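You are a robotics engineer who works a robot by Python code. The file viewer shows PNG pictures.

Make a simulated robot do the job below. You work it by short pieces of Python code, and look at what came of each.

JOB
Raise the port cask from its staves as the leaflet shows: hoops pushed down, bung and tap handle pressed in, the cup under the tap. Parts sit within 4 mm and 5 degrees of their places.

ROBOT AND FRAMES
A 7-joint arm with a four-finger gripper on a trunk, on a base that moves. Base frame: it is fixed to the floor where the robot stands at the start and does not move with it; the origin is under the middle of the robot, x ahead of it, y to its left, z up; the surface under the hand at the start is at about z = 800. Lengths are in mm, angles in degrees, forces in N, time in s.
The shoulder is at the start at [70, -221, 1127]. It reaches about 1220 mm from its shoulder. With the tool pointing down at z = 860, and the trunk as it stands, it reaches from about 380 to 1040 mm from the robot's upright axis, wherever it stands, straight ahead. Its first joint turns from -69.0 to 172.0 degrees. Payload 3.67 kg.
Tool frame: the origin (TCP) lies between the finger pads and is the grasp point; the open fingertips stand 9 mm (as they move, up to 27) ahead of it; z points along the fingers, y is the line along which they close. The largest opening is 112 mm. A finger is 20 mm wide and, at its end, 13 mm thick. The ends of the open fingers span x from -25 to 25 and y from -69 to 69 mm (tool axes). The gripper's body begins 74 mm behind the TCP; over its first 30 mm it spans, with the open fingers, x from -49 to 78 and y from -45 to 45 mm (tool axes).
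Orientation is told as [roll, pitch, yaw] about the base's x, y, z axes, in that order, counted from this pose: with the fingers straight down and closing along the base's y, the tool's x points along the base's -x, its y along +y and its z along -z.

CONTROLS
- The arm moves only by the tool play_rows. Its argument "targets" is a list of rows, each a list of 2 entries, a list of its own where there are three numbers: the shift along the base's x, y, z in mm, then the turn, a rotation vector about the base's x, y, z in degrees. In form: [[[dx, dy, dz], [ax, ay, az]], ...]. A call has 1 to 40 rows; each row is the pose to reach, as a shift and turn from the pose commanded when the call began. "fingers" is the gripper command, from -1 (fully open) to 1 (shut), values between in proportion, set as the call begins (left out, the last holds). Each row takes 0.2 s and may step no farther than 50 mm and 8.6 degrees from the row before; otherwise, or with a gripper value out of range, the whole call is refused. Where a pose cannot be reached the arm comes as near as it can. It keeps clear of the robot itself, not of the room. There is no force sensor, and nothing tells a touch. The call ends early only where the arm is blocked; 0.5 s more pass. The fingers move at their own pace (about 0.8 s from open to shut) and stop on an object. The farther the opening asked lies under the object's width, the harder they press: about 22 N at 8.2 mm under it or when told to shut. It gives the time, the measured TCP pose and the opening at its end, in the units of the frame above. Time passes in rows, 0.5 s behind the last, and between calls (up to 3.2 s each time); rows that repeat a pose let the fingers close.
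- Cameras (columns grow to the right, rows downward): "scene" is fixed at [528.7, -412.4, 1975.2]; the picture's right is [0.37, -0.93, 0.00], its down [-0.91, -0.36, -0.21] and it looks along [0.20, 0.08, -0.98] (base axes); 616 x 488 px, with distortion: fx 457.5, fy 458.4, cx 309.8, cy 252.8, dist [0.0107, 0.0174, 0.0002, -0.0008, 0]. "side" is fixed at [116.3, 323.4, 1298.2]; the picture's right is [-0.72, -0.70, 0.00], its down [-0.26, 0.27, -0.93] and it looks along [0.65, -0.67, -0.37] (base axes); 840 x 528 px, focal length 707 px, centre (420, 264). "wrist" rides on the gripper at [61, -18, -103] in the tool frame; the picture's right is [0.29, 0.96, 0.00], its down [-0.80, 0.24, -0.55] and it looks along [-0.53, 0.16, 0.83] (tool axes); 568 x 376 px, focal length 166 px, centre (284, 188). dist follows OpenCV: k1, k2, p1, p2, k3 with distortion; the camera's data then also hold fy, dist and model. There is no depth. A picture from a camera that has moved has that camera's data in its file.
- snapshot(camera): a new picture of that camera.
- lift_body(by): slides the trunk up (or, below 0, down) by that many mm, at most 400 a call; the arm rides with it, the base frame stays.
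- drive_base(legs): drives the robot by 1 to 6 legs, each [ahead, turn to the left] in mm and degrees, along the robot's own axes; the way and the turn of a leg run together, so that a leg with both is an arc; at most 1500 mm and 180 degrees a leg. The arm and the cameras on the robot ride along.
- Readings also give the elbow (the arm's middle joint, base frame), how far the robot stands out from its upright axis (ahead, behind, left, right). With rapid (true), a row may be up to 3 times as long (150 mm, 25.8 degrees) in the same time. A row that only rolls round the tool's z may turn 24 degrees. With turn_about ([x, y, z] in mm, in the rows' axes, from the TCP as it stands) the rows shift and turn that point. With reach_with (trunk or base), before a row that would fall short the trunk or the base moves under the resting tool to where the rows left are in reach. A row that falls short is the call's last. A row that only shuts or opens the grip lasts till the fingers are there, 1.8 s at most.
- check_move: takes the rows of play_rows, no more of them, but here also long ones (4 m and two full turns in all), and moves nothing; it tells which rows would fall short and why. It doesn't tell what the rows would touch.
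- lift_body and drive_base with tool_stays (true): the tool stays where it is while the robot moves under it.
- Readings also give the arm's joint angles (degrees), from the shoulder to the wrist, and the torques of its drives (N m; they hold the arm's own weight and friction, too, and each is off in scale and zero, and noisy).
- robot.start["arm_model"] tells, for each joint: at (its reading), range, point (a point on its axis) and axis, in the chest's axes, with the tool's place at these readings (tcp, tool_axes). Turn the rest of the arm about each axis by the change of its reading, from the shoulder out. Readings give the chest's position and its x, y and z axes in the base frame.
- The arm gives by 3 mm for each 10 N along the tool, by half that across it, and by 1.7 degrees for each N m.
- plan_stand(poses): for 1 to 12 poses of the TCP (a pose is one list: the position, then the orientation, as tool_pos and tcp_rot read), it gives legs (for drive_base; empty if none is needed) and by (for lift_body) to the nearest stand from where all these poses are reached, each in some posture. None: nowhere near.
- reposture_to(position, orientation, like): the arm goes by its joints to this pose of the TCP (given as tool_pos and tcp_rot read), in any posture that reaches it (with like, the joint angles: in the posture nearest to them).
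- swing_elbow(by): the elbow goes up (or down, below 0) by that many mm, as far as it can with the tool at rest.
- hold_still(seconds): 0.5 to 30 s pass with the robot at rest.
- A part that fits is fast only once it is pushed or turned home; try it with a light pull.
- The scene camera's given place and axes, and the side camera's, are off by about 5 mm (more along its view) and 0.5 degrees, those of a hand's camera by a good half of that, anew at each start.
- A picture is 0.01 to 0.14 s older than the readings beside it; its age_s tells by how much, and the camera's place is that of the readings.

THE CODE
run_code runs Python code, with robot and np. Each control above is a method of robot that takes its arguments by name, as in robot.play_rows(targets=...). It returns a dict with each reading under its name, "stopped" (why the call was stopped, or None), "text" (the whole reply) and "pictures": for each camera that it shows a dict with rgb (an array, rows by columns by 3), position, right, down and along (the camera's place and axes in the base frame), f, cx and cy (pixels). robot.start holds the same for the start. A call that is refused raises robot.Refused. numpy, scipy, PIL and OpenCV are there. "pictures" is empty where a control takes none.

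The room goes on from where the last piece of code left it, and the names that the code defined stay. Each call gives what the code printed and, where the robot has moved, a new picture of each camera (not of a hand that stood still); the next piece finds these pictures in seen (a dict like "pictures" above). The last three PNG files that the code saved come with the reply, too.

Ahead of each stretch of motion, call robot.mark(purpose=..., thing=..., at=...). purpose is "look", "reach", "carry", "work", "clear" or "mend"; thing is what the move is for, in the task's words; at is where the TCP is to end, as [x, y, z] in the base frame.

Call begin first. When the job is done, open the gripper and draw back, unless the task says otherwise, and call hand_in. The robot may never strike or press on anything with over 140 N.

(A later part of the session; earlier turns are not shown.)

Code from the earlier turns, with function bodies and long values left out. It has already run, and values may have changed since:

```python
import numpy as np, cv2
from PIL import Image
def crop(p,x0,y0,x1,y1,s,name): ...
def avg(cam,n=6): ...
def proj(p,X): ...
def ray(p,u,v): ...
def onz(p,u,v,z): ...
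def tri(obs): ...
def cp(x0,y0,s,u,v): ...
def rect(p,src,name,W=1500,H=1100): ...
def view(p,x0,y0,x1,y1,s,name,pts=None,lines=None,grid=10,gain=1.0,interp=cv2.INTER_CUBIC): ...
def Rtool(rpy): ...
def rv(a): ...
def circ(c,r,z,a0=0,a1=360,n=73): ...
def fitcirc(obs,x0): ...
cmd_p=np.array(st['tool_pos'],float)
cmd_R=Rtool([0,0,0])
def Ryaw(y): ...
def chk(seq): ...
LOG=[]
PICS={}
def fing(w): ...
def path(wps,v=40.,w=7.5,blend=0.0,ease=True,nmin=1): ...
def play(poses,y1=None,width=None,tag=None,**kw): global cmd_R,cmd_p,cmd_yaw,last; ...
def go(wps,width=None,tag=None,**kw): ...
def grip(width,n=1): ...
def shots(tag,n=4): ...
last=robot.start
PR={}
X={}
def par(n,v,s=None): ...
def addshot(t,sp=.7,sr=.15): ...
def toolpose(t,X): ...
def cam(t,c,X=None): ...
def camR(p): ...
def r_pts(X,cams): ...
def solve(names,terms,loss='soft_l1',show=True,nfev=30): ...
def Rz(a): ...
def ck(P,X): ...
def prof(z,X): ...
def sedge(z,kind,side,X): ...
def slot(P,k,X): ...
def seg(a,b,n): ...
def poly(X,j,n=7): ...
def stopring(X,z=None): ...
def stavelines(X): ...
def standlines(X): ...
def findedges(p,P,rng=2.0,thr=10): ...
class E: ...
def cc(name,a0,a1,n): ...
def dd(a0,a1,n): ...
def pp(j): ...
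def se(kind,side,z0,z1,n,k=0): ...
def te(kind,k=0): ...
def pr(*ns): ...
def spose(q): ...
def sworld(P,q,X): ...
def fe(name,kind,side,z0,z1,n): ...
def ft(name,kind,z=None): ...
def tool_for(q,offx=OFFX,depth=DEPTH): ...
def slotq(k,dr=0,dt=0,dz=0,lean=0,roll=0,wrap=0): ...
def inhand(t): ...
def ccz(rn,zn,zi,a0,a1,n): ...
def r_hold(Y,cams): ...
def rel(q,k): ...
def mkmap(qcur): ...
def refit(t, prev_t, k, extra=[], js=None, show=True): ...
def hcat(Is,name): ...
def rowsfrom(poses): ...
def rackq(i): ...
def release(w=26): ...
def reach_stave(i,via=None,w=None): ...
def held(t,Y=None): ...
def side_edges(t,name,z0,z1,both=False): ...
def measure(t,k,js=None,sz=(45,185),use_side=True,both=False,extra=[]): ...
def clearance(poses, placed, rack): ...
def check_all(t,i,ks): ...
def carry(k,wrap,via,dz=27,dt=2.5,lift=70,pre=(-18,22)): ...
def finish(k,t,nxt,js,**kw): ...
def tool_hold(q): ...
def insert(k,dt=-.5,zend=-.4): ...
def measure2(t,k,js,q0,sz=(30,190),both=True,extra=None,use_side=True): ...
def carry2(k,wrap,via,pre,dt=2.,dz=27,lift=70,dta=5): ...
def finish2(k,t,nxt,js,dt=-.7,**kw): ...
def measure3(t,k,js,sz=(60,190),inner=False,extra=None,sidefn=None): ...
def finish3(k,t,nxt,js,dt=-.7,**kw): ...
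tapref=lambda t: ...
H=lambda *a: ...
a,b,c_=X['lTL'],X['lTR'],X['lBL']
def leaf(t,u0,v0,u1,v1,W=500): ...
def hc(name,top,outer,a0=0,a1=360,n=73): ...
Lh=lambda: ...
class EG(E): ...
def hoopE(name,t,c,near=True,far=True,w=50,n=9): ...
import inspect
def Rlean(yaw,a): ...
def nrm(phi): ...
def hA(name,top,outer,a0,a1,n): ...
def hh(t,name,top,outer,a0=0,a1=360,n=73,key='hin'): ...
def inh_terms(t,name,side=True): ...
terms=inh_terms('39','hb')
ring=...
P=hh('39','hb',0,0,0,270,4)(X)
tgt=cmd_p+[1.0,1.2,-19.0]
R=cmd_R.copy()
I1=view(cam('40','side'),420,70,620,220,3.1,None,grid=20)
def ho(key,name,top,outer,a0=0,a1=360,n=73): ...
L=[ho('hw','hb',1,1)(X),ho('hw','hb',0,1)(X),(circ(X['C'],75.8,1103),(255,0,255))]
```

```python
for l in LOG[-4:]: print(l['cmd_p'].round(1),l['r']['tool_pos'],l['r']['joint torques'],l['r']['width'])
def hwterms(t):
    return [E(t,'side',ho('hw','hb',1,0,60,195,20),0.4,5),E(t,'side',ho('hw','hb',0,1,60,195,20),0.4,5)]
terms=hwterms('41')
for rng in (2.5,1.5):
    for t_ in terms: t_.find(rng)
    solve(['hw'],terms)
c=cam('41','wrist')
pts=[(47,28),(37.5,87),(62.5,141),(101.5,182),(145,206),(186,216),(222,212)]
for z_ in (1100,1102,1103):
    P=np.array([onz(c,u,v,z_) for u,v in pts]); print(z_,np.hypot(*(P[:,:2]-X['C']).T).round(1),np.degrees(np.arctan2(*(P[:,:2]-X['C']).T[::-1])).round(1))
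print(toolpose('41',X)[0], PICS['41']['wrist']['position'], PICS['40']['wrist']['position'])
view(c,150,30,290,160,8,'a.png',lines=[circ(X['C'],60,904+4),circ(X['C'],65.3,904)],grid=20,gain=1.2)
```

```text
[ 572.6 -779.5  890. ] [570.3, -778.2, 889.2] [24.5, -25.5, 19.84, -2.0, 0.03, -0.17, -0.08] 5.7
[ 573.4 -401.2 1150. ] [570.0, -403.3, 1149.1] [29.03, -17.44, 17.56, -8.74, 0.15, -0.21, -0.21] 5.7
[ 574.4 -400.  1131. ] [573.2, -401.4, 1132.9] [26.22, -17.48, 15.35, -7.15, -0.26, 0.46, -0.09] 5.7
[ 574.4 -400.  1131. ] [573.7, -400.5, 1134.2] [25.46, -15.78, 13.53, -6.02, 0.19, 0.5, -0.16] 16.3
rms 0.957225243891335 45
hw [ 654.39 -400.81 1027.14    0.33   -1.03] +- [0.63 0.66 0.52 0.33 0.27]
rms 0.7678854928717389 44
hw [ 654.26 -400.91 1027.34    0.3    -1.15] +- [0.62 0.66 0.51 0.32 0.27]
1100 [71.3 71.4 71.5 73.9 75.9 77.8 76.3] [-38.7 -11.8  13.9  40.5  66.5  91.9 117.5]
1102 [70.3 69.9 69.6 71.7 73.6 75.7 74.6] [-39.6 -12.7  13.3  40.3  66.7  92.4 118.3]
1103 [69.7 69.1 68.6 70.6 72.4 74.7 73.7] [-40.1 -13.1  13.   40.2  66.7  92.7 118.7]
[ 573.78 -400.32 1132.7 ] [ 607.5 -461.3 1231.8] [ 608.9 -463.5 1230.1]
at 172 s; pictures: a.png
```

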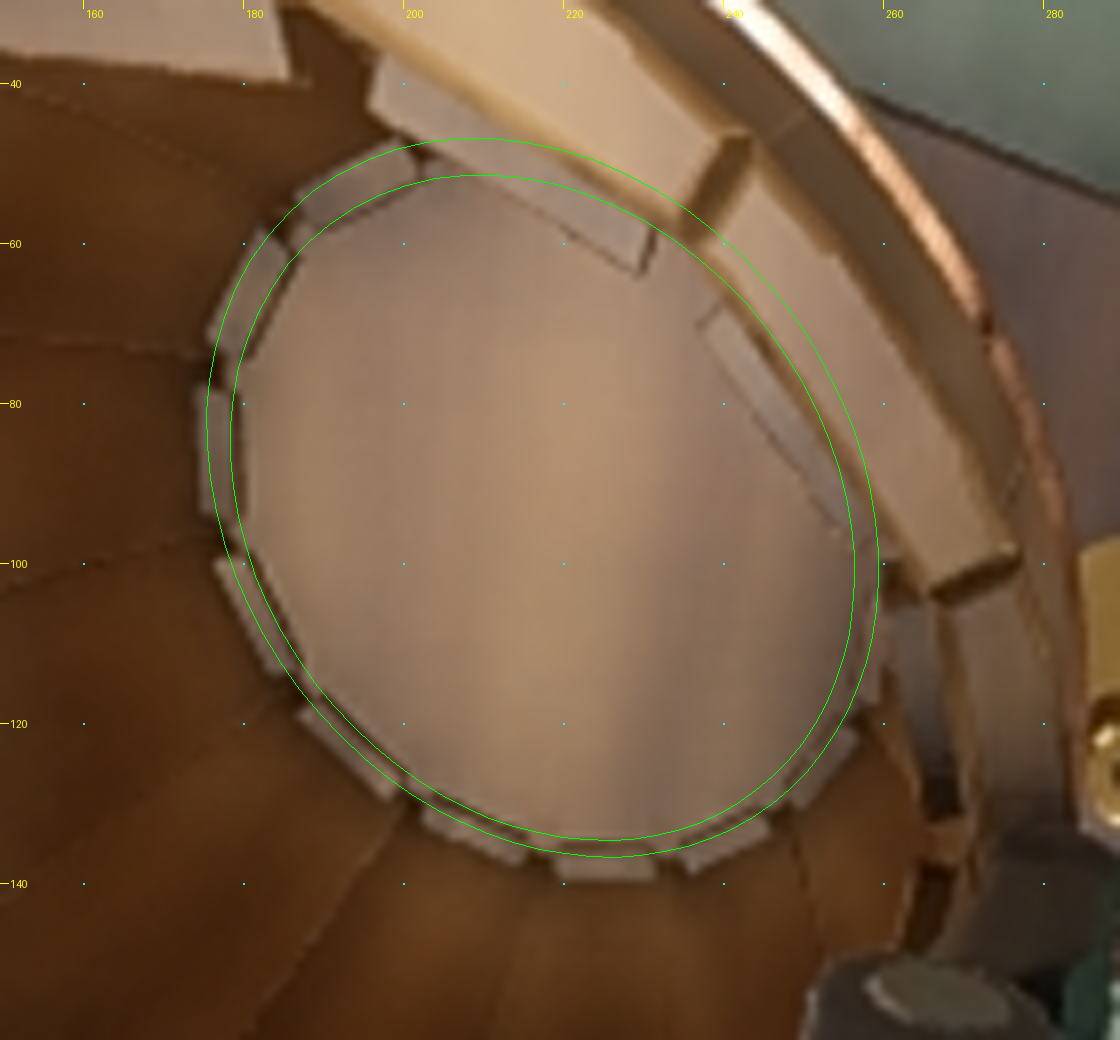

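```python
print(a,b,c_)
print(X['lTL'],X['lTR'],X['lBL'],X['lBR'])
```

```text
[ 928.07 -231.44 1063.47] [ 925.56 -650.03 1063.02] [ 777.12 -229.29  803.29]
[ 928.07 -231.44 1063.47] [ 925.56 -650.03 1063.02] [ 777.12 -229.29  803.29] [ 773.46 -648.3   804.6 ]
at 172 s; pictures: none, as the robot has not moved
```

```python
def best(u0,v0,u1,v1,n=6):
    o=[]
    for t in PICS:
        if t.endswith('r'): continue
        c=cam(t,'wrist'); Q=np.array([a+u*(b-a)+v*(c_-a) for u,v in ((u0,v0),(u1,v0),(u1,v1),(u0,v1))])
        if ((Q-c['position'])@c['along']).min()<20: continue
        q=proj(c,Q)
        if q[:,0].min()<0 or q[:,0].max()>567 or q[:,1].min()<0 or q[:,1].max()>260: continue
        o.append((cv2.contourArea(q.astype(np.float32)),t))
    return sorted(o)[::-1][:n]
for nm,box in (('fin',(0.5,0.70,0.75,0.99)),('p5',(0.02,0.41,0.26,0.70)),('p7',(0.5,0.41,0.75,0.70))):
    B=best(*box,n=8); print(nm,B)
    Is=[leaf(t,*box,W=310) for _,t in B]
    o=Image.new('RGB',(310*4,Is[0].height*2))
    for i,I in enumerate(Is): o.paste(I,(310*(i%4),Is[0].height*(i//4)))
    o.save(nm+'.png')
```

```text
fin [(3545.5606305612055, '2'), (3539.6638562144517, '3'), (3129.994785914052, '34'), (3121.3702691883955, '35'), (2553.143043406686, '33'), (2478.080380268948, '14'), (2441.626596099348, '32'), (2109.8124579302967, '13')]
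p5 [(5730.617037725966, '6'), (4926.07222112827, '10'), (4713.779353334889, '5'), (4690.723593325361, '40'), (4654.256997642631, '20'), (4634.889510983339, '41'), (4143.714865421003, '39'), (4087.097356389975, '7')]
p7 [(5923.111805950553, '34'), (5904.898895296617, '35'), (4508.456019987432, '33'), (3898.711668389209, '32'), (3692.4674674193375, '16'), (3247.563706408837, '31'), (2983.6230712003307, '15'), (2404.566930234898, '30')]
at 172 s; pictures: fin.png, p5.png, p7.png
```

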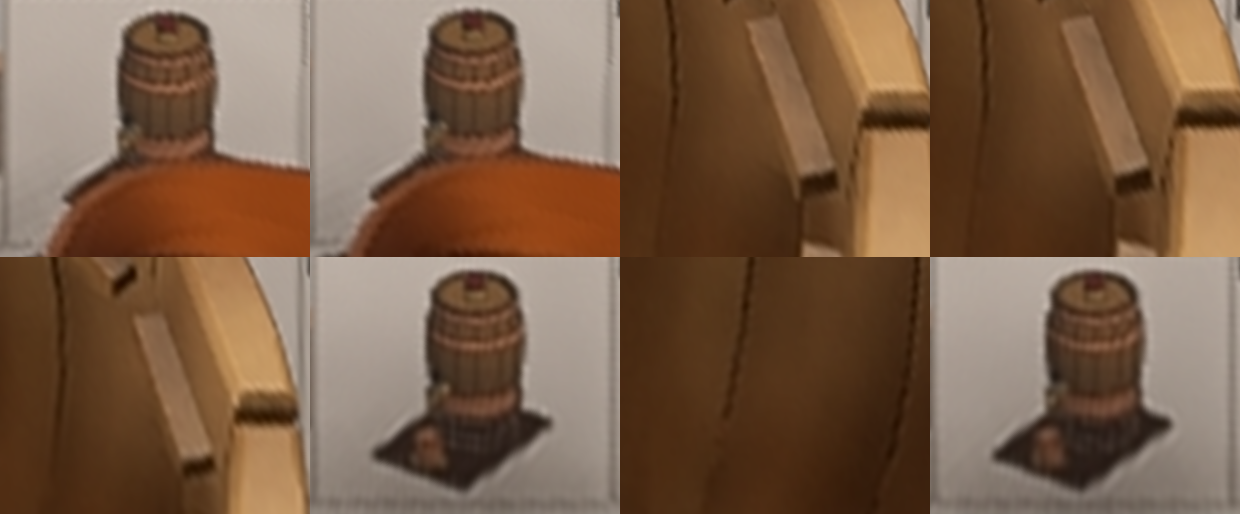

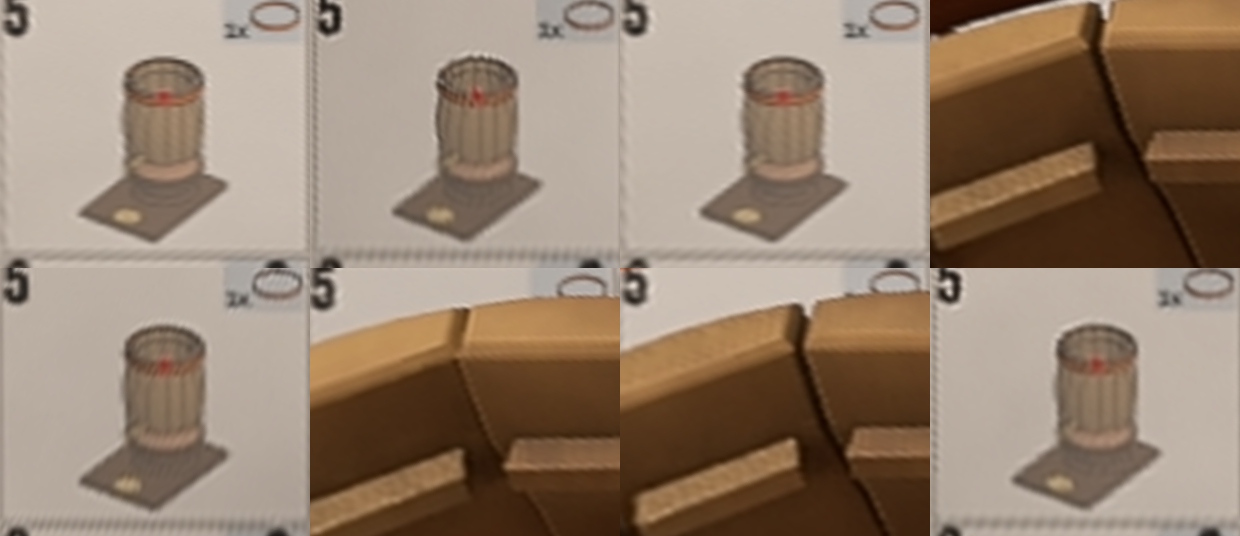

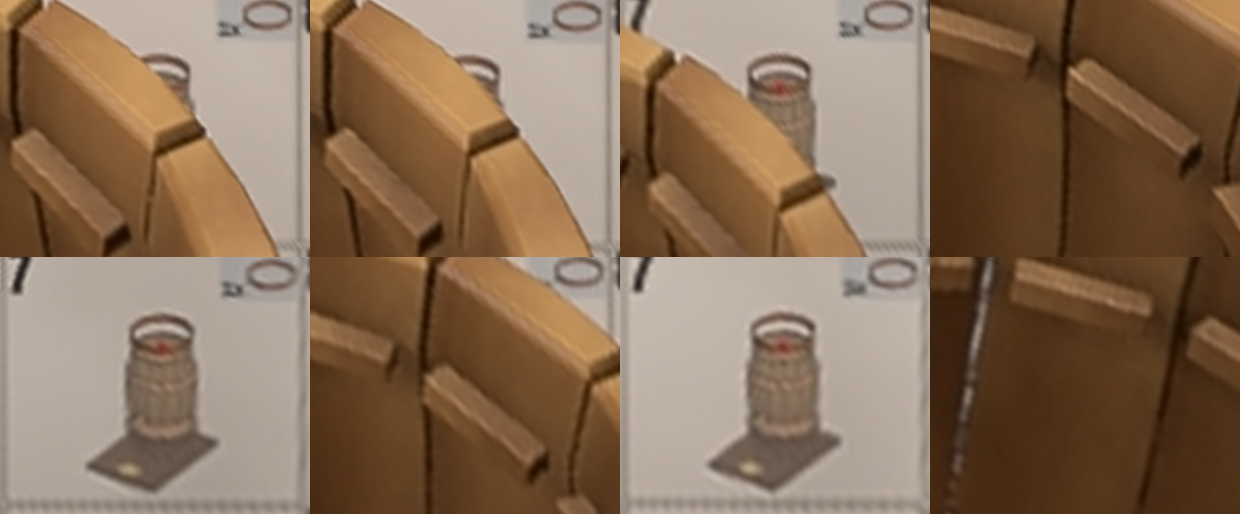

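```python
hcat([view(cam('41','scene'),470,235,545,300,8,None,grid=10),view(cam('0','side'),470,195,580,260,6,None,grid=10)],'a.png')
view(cam('41','scene'),275,235,385,345,9,'b.png',lines=[circ(X['C'],75.8,1103),circ(X['C'],65.3,1103)],grid=10)
```

```text
at 172 s; pictures: a.png, b.png
```

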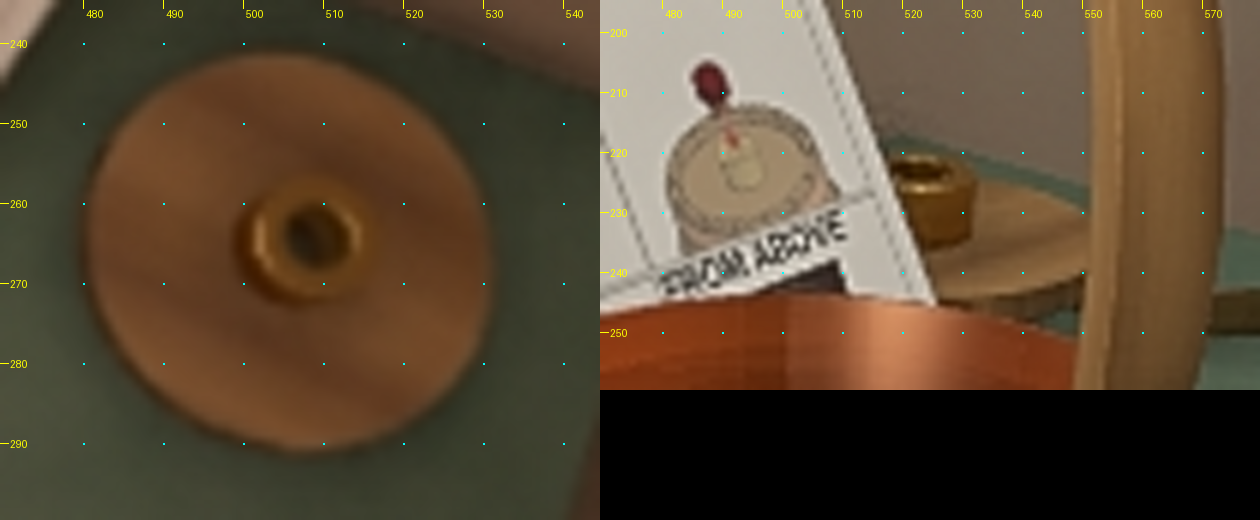

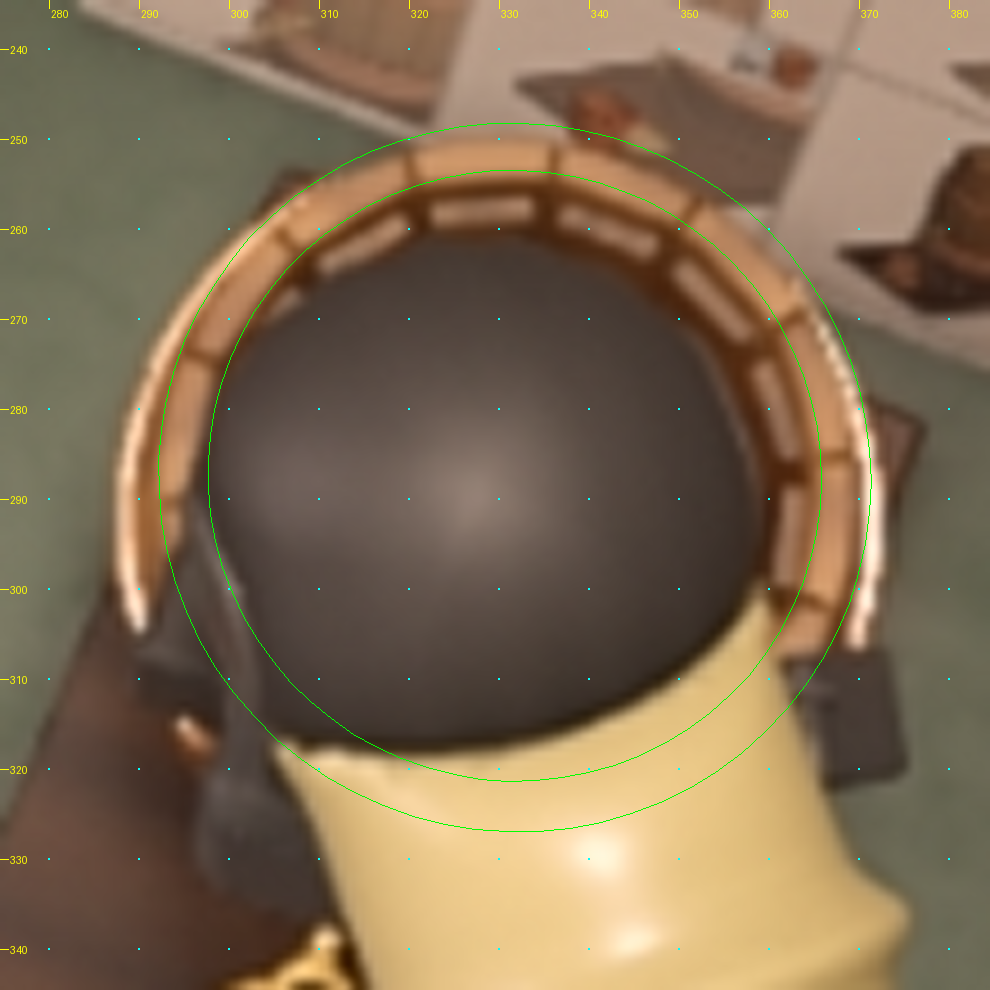

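```python
zs=np.arange(1020,1060,4.); print(np.c_[zs,prof(zs-X['zf'][0],X)+X['stv'][1]].round(1).T)
cs=cam('41','scene')
P=onz(cs,505.3,266,809); print(P)
par('hd',[P[0],P[1],62,9,17,20,9],[10,10,5,3,3,4,3])  # x,y,R,thick,bossR,bossH,holeR
def hdc(which,a0=0,a1=360,n=73):
    def f(X):
        x,y,R_,th,br,bh,hr=X['hd']; z=X['zt'][0]
        r,zz={'top':(R_,z+th),'bot':(R_,z),'bb':(br,z+th),'bt':(br,z+th+bh),'ho':(hr,z+th+bh)}[which]
        return circ([x,y],r,zz,a0,a1,n)
    return f
def showhd(items,name):
    Is=[]
    for t,c_n,hw_ in items:
        c=cam(t,c_n); q=proj(c,np.array([[*X['hd'][:2],815]]))[0]
        Is.append(view(c,q[0]-hw_,q[1]-hw_,q[0]+hw_,q[1]+hw_,200/hw_,None,lines=[hdc(k)(X) for k in ('top','bot','bb','bt','ho')],grid=10,gain=1.3))
    hcat(Is,name)
showhd([('41','scene',35),('0','side',40),('36','wrist',90)],'a.png')
o=[]
for t in PICS:
    c=cam(t,'wrist'); Q=hdc('top')(X)
    if ((Q-c['position'])@c['along']).min()<20: continue
    q=proj(c,Q)
    if q[:,0].min()<0 or q[:,0].max()>567 or q[:,1].min()<0 or q[:,1].max()>300: continue
    o.append((round(cv2.contourArea(q.astype(np.float32))),t))
print(sorted(o)[::-1])
showhd([('13','wrist',35),('14','wrist',35),('11','wrist',35)],'b.png')
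```

```text
[[1020.  1024.  1028.  1032.  1036.  1040.  1044.  1048.  1052.  1056. ]
 [  88.    87.5   87.    86.5   85.9   85.2   84.5   83.8   83.    82.2]]
[ 912.95 -792.76  809.  ]
[(3164, '14'), (2714, '13'), (2330, '30'), (2164, '29'), (1474, '1'), (1328, '16'), (1224, '15'), (1125, '28'), (1036, '27'), (853, '0'), (760, '18'), (717, '17'), (640, '23'), (636, '26'), (630, '24'), (606, '25'), (574, '20'), (565, '22'), (545, '19'), (527, '21')]
at 172 s; pictures: a.png, b.png
```

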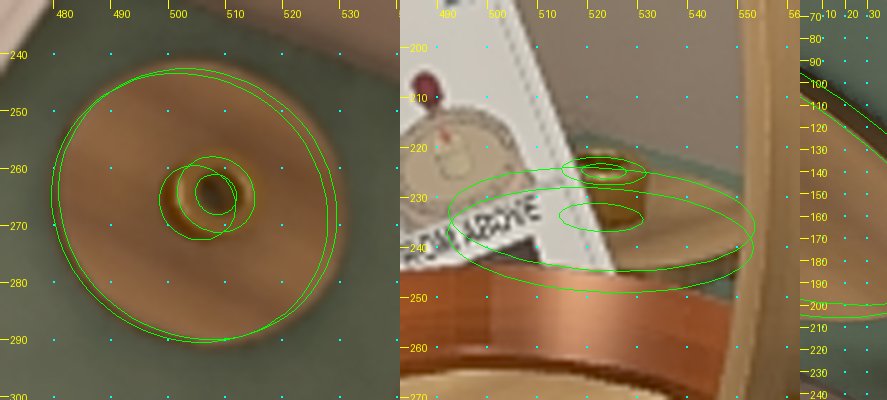

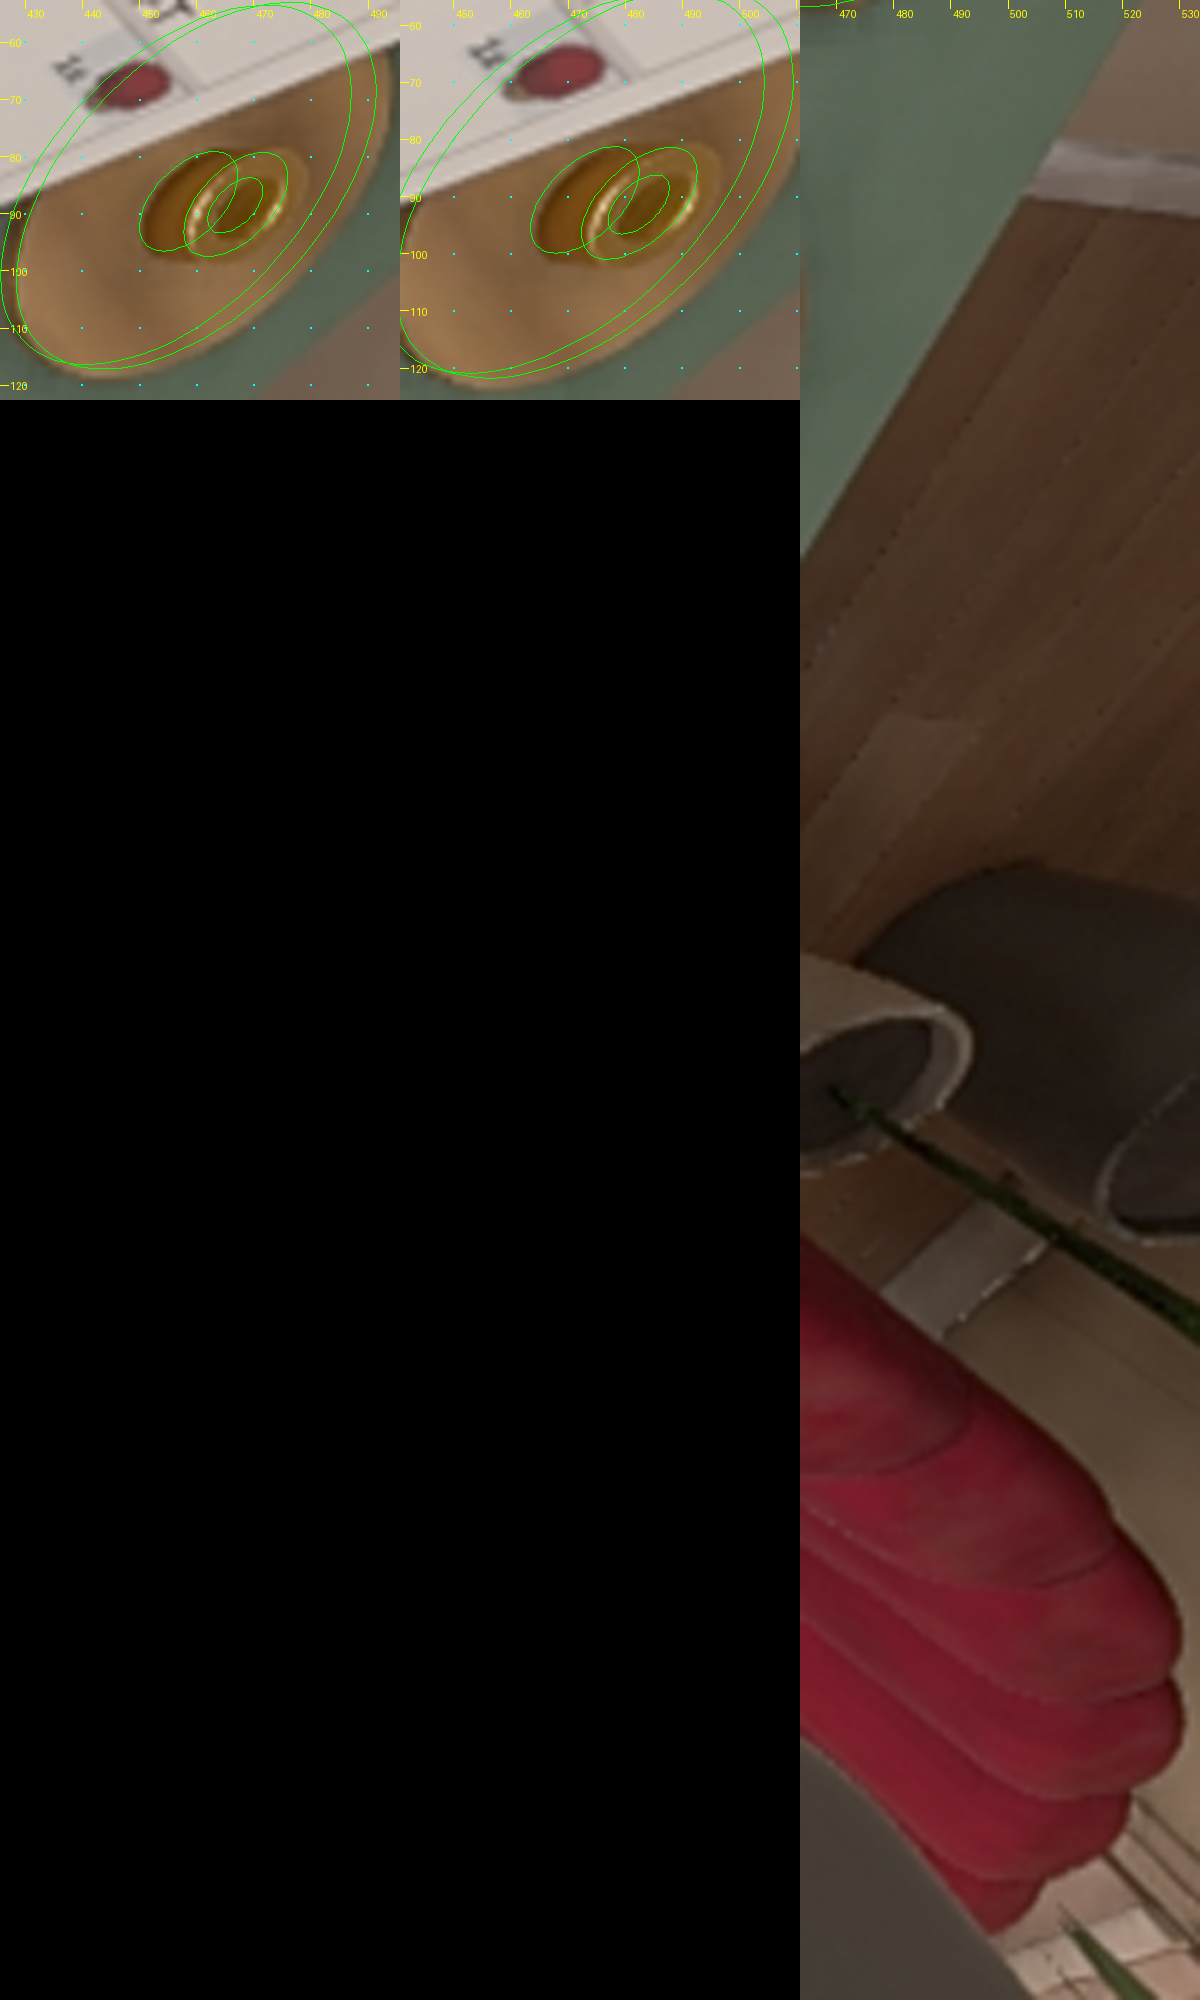

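```python
X['hd']=np.array([913.5,-795,64,10,18,22,10.])
terms=[EG('41','scene',hdc('top',-150,20,16)),EG('41','scene',hdc('bot',60,190,12)),
       EG('13','wrist',hdc('top',-110,20,14)),EG('14','wrist',hdc('top',-110,20,14)),
       EG('36','wrist',hdc('top',60,120,10)),EG('36','wrist',hdc('bot',160,205,10)),E('36','wrist',hdc('top',150,205,10),0.4,5),
       E('0','side',hdc('top',140,185,6),0.4,4),EG('0','side',hdc('bot',150,185,6))]
for rng in (3,2,1.5):
    for t_ in terms: t_.find(rng)
    solve(['hd'],terms)
def showhd(items,name,S=400):
    Is=[]
    for t,c_n,hw_,*cen in items:
        c=cam(t,c_n); q=cen[0] if cen else proj(c,np.array([[*X['hd'][:2],815]]))[0]
        Is.append(view(c,q[0]-hw_,q[1]-hw_,q[0]+hw_,q[1]+hw_,S/2/hw_,None,lines=[hdc(k)(X) for k in ('top','bot','bb','bt','ho')],grid=10,gain=1.3))
    hcat(Is,name)
showhd([('41','scene',35),('0','side',30,(530,235)),('36','wrist',65,(65,150))],'a.png')
showhd([('13','wrist',42),('14','wrist',42),('30','wrist',42)],'b.png')
```

```text
rms 1.0546176961487255 95
hd [ 913.53 -794.54   64.76   10.07   17.     20.      9.  ] +- [0.15 0.12 0.1  0.15 3.   4.   3.  ]
rms 1.000174840289511 95
hd [ 913.55 -794.52   64.81   10.09   17.     20.      9.  ] +- [0.15 0.12 0.1  0.14 3.   4.   3.  ]
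rms 0.8534254231468569 94
hd [ 913.57 -794.51   64.82   10.09   17.     20.      9.  ] +- [0.15 0.11 0.09 0.14 3.   4.   3.  ]
at 172 s; pictures: a.png, b.png
```

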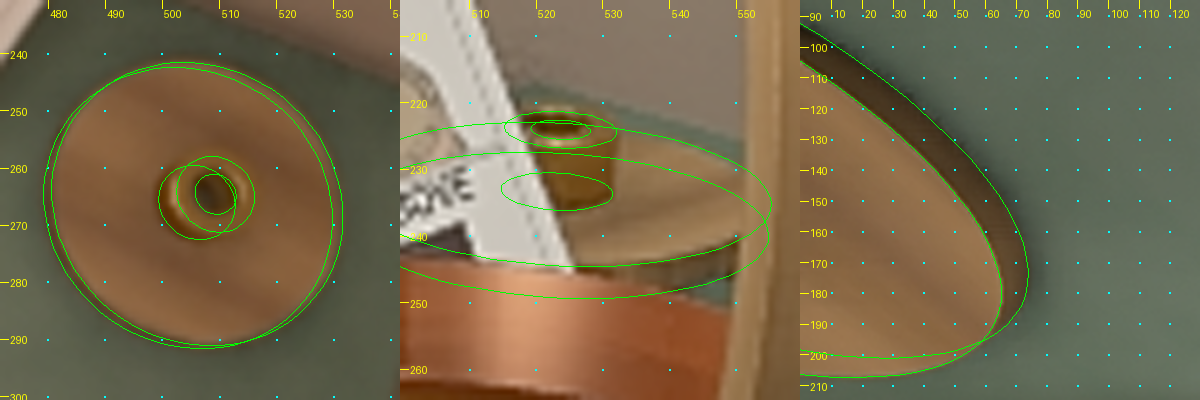

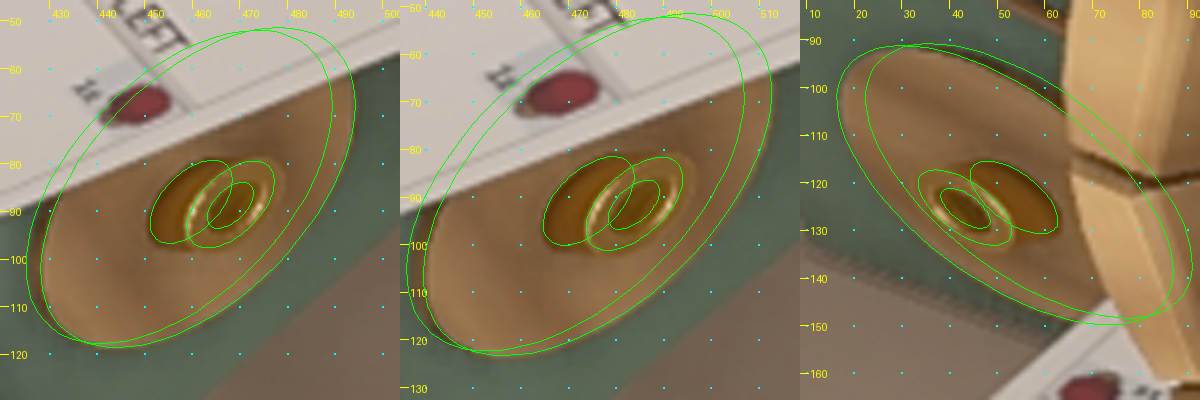

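```python
view(cam('41','wrist'),25,0,175,125,8,'a.png',grid=20,gain=1.0)
view(cam('41','scene'),280,240,380,320,12,'b.png',grid=10)
view(cam('38','scene'),280,240,380,345,9,'c.png',lines=[circ(X['C'],75.8,1103),circ(X['C'],65.3,1103)],grid=10)
```

```text
at 172 s; pictures: a.png, b.png, c.png
```

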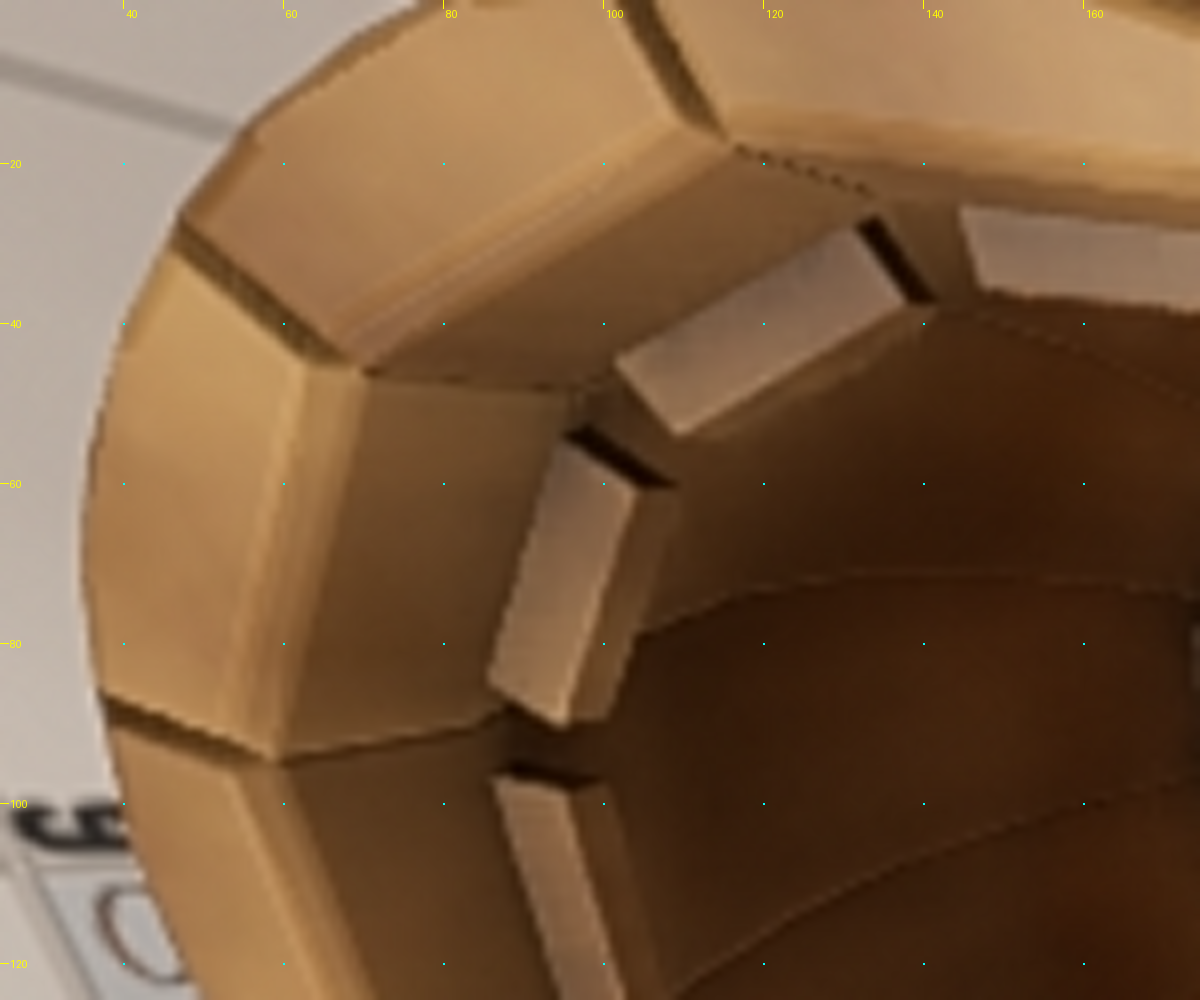

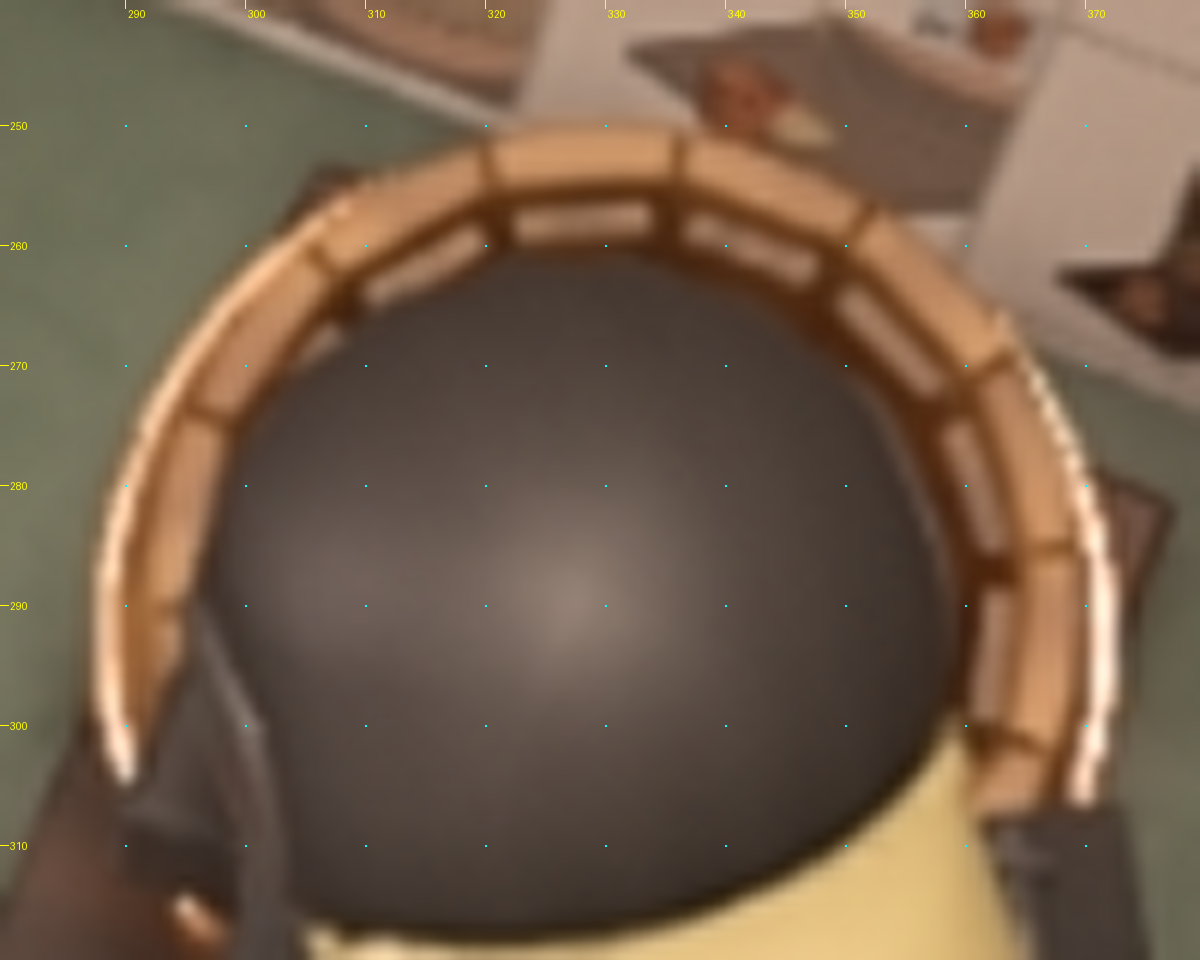

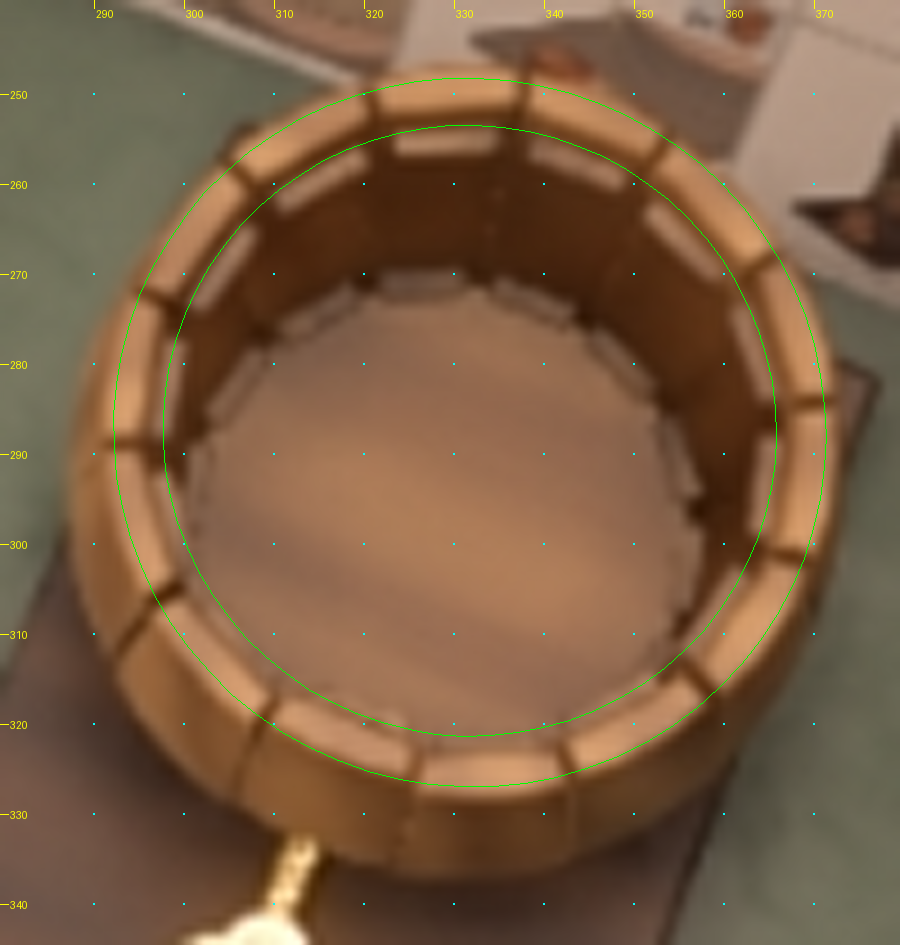

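```python
PR['hw']=(np.array([*X['C'],1030,0,0]),np.array([5,5,20,5,5.]))
terms=hwterms('41')+[EG('41','scene',ho('hw','hb',0,1,85,130,10)),EG('41','scene',ho('hw','hb',1,1,-75,-45,6)),
   E('41','wrist',ho('hw','hb',1,0,195,250,12),0.4,5),E('41','wrist',ho('hw','hb',0,1,190,240,10),0.4,5),
   E('41','side',lambda X:np.vstack([ho('hw','hb',0,1,37,37,1)(X)*(1-s)+s*ho('hw','hb',1,1,37,37,1)(X) for s in (.2,.5,.8)]),0.3,4),
   E('41','side',lambda X:np.vstack([ho('hw','hb',0,1,211,211,1)(X)*(1-s)+s*ho('hw','hb',1,1,211,211,1)(X) for s in (.2,.5,.8)]),0.3,4)]
for rng in (2.5,1.5):
    for t_ in terms: t_.find(rng)
    solve(['hw'],terms)
L=[ho('hw','hb',1,0)(X),ho('hw','hb',0,1)(X)]
hcat([view(cam('41','scene'),280,240,380,320,6,None,lines=L,grid=10),view(cam('41','side'),435,170,590,230,4,None,lines=L,grid=10)],'a.png')
box=(0.26,0.41,0.5,0.70); B=best(*box,n=16); print(B)
Is=[leaf(t,*box,W=310) for _,t in B]
o=Image.new('RGB',(310*4,Is[0].height*4))
for i,I in enumerate(Is): o.paste(I,(310*(i%4),Is[0].height*(i//4)))
o.save('b.png')
print(X['head'])
```

```text
rms 1.2921524140935596 85
hw [ 652.89 -400.07 1027.45    0.41   -0.75] +- [0.17 0.17 0.42 0.26 0.23]
rms 1.0344754654044561 86
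hw [ 652.69 -400.09 1027.52    0.36   -0.75] +- [0.16 0.16 0.4  0.26 0.22]
[(5160.254216937174, '7'), (4314.399741168047, '2'), (4303.127154713555, '3'), (4014.8727916744538, '18'), (3143.7997812765534, '17'), (3104.6058944294637, '34'), (3102.9300286111247, '35'), (2528.7491375348764, '20'), (2502.9071107229975, '33'), (2395.474868249381, '32'), (2095.2387545786332, '19'), (2044.816401081509, '31'), (1857.2879915381782, '22'), (1822.6187087121652, '30'), (1621.3031258757692, '26'), (1611.0322185553377, '28')]
[ 63.43 903.98]
at 172 s; pictures: a.png, b.png
```

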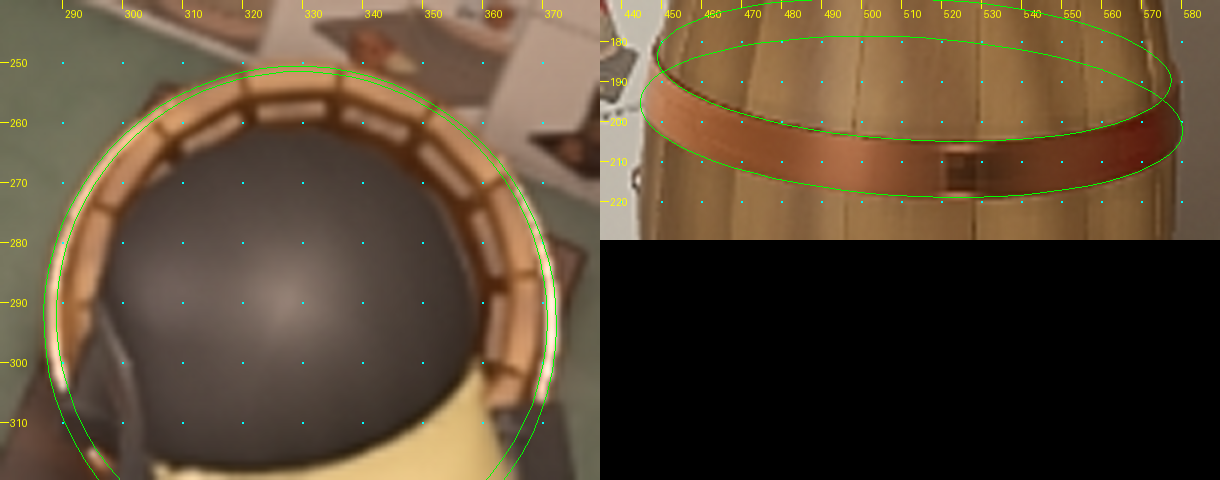

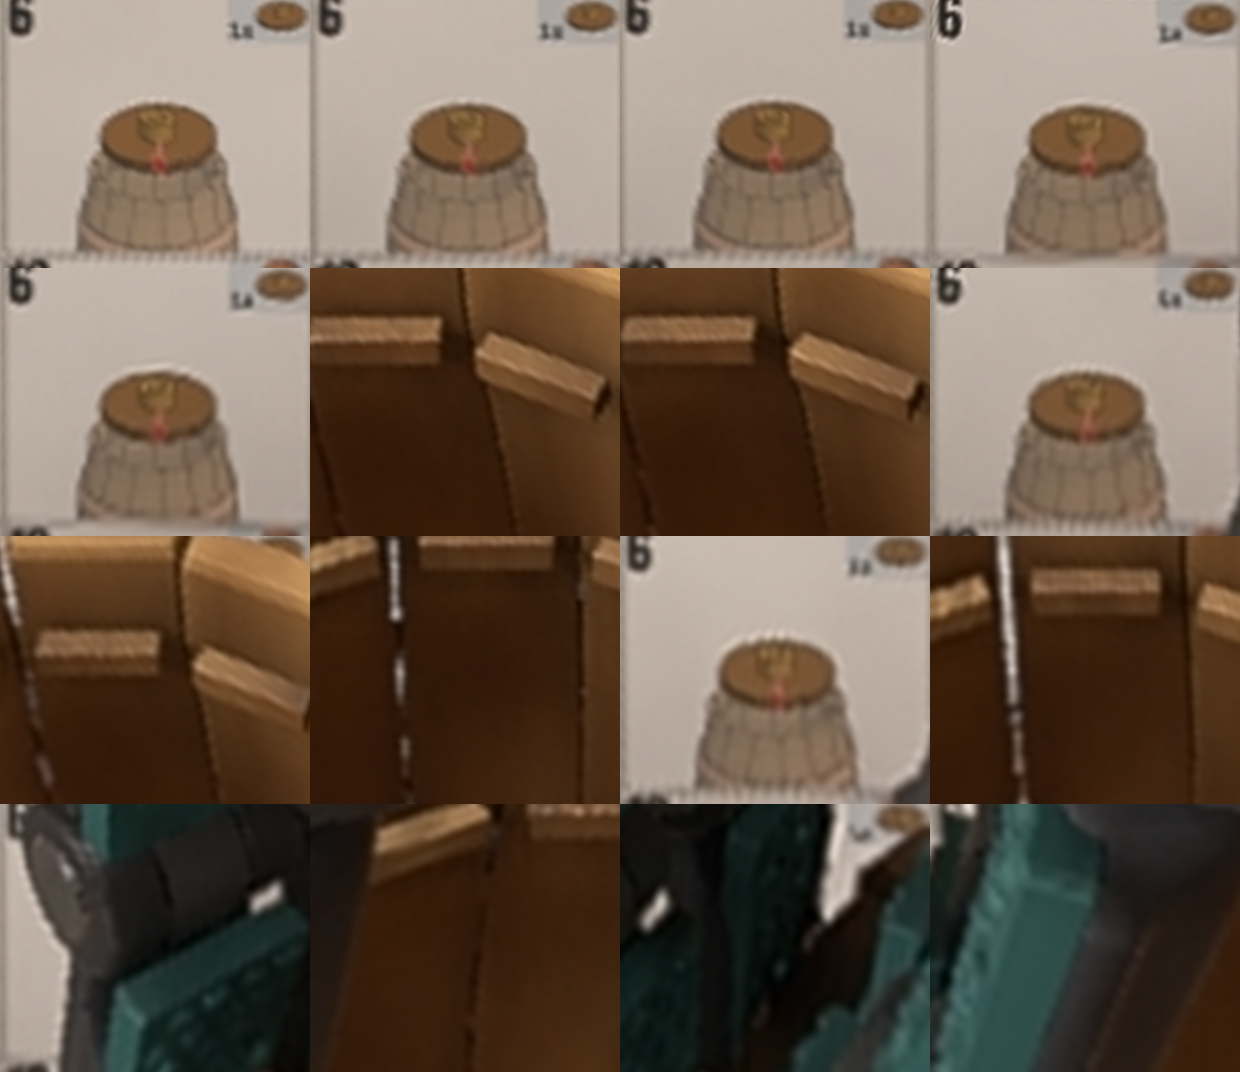

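```python
def leafc(t,cn,u0,v0,u1,v1,W=500):
    c=cam(t,cn); Hh=int(W*(v1-v0)*300.8/((u1-u0)*418.6))
    uu,vv=np.meshgrid(np.linspace(u0,u1,W),np.linspace(v0,v1,Hh))
    P=a+uu[...,None]*(b-a)+vv[...,None]*(c_-a); q=proj(c,P.reshape(-1,3)).reshape(Hh,W,2).astype(np.float32)
    return cv2.remap(c['rgb'].astype(np.float32),q[...,0],q[...,1],cv2.INTER_LANCZOS4)
def stack(items,box,W=600):
    ref=None;acc=[]
    for t,cn in items:
        I=leafc(t,cn,*box,W=W); g=cv2.GaussianBlur(I.mean(2),(0,0),3)
        if ref is None: ref=g; acc.append(I/np.median(I[:60].reshape(-1,3),0)*215); continue
        M=np.eye(2,3,dtype=np.float32)
        try:
            cc,M=cv2.findTransformECC(ref,g,M,cv2.MOTION_AFFINE,(3,100,1e-6))
            J=cv2.warpAffine(I,M,(I.shape[1],I.shape[0]),flags=cv2.INTER_LINEAR|cv2.WARP_INVERSE_MAP,borderMode=cv2.BORDER_REPLICATE)
            print(t,cn,round(cc,3),M.round(3).ravel())
            if cc>0.95: acc.append(J/np.median(J[:60].reshape(-1,3),0)*215)
        except Exception as e: print(t,'fail')
    return np.mean(acc,0)
box6=(0.295,0.50,0.475,0.695)
S6=stack([('7','wrist'),('2','wrist'),('3','wrist'),('18','wrist'),('17','wrist'),('0','side'),('41','side'),('4','wrist'),('5','wrist'),('6','wrist'),('8','wrist'),('9','wrist'),('10','wrist')],box6,W=900)
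Image.fromarray(((S6-60)*1.6).clip(0,255).astype(np.uint8)).save('a.png')
boxf=(0.565,0.70,0.695,0.90)
Sf=stack([('14','wrist'),('13','wrist'),('15','wrist'),('16','wrist'),('1','wrist'),('29','wrist'),('30','wrist')],boxf,W=700)
Image.fromarray(((Sf-30)*1.5).clip(0,255).astype(np.uint8)).save('b.png')
```

```text
2 wrist 0.996 [ 1.    0.   -2.49 -0.    1.    3.29]
3 wrist 0.996 [  1.     0.   -14.48  -0.     1.    -5.03]
18 wrist 0.99 [ 1.    0.   -6.9  -0.    1.   12.58]
17 wrist 0.987 [ 1.    0.   -0.58  0.    1.    1.33]
0 side 0.973 [ 1.    0.01 -3.9  -0.    1.   -5.74]
41 side 0.971 [ 1.    0.01 -3.49 -0.    1.   -5.84]
4 wrist 0.971 [  0.98   0.03 -19.39   0.02   0.99  -9.79]
5 fail
6 fail
8 fail
9 wrist 0.739 [   1.07    0.4  -190.04    0.18    0.09  604.12]
10 wrist 0.997 [ 1.    0.    0.87 -0.    1.   -1.5 ]
13 wrist 0.997 [ 1.    0.   -1.99  0.    1.    1.2 ]
15 wrist 0.992 [ 1.   -0.    8.16 -0.    1.   -4.97]
16 wrist 0.994 [ 1.    0.    0.06 -0.    1.    3.69]
1 wrist 0.987 [ 0.99  0.   -2.37 -0.    1.   -4.47]
29 fail
30 fail
at 172 s; pictures: a.png, b.png
```

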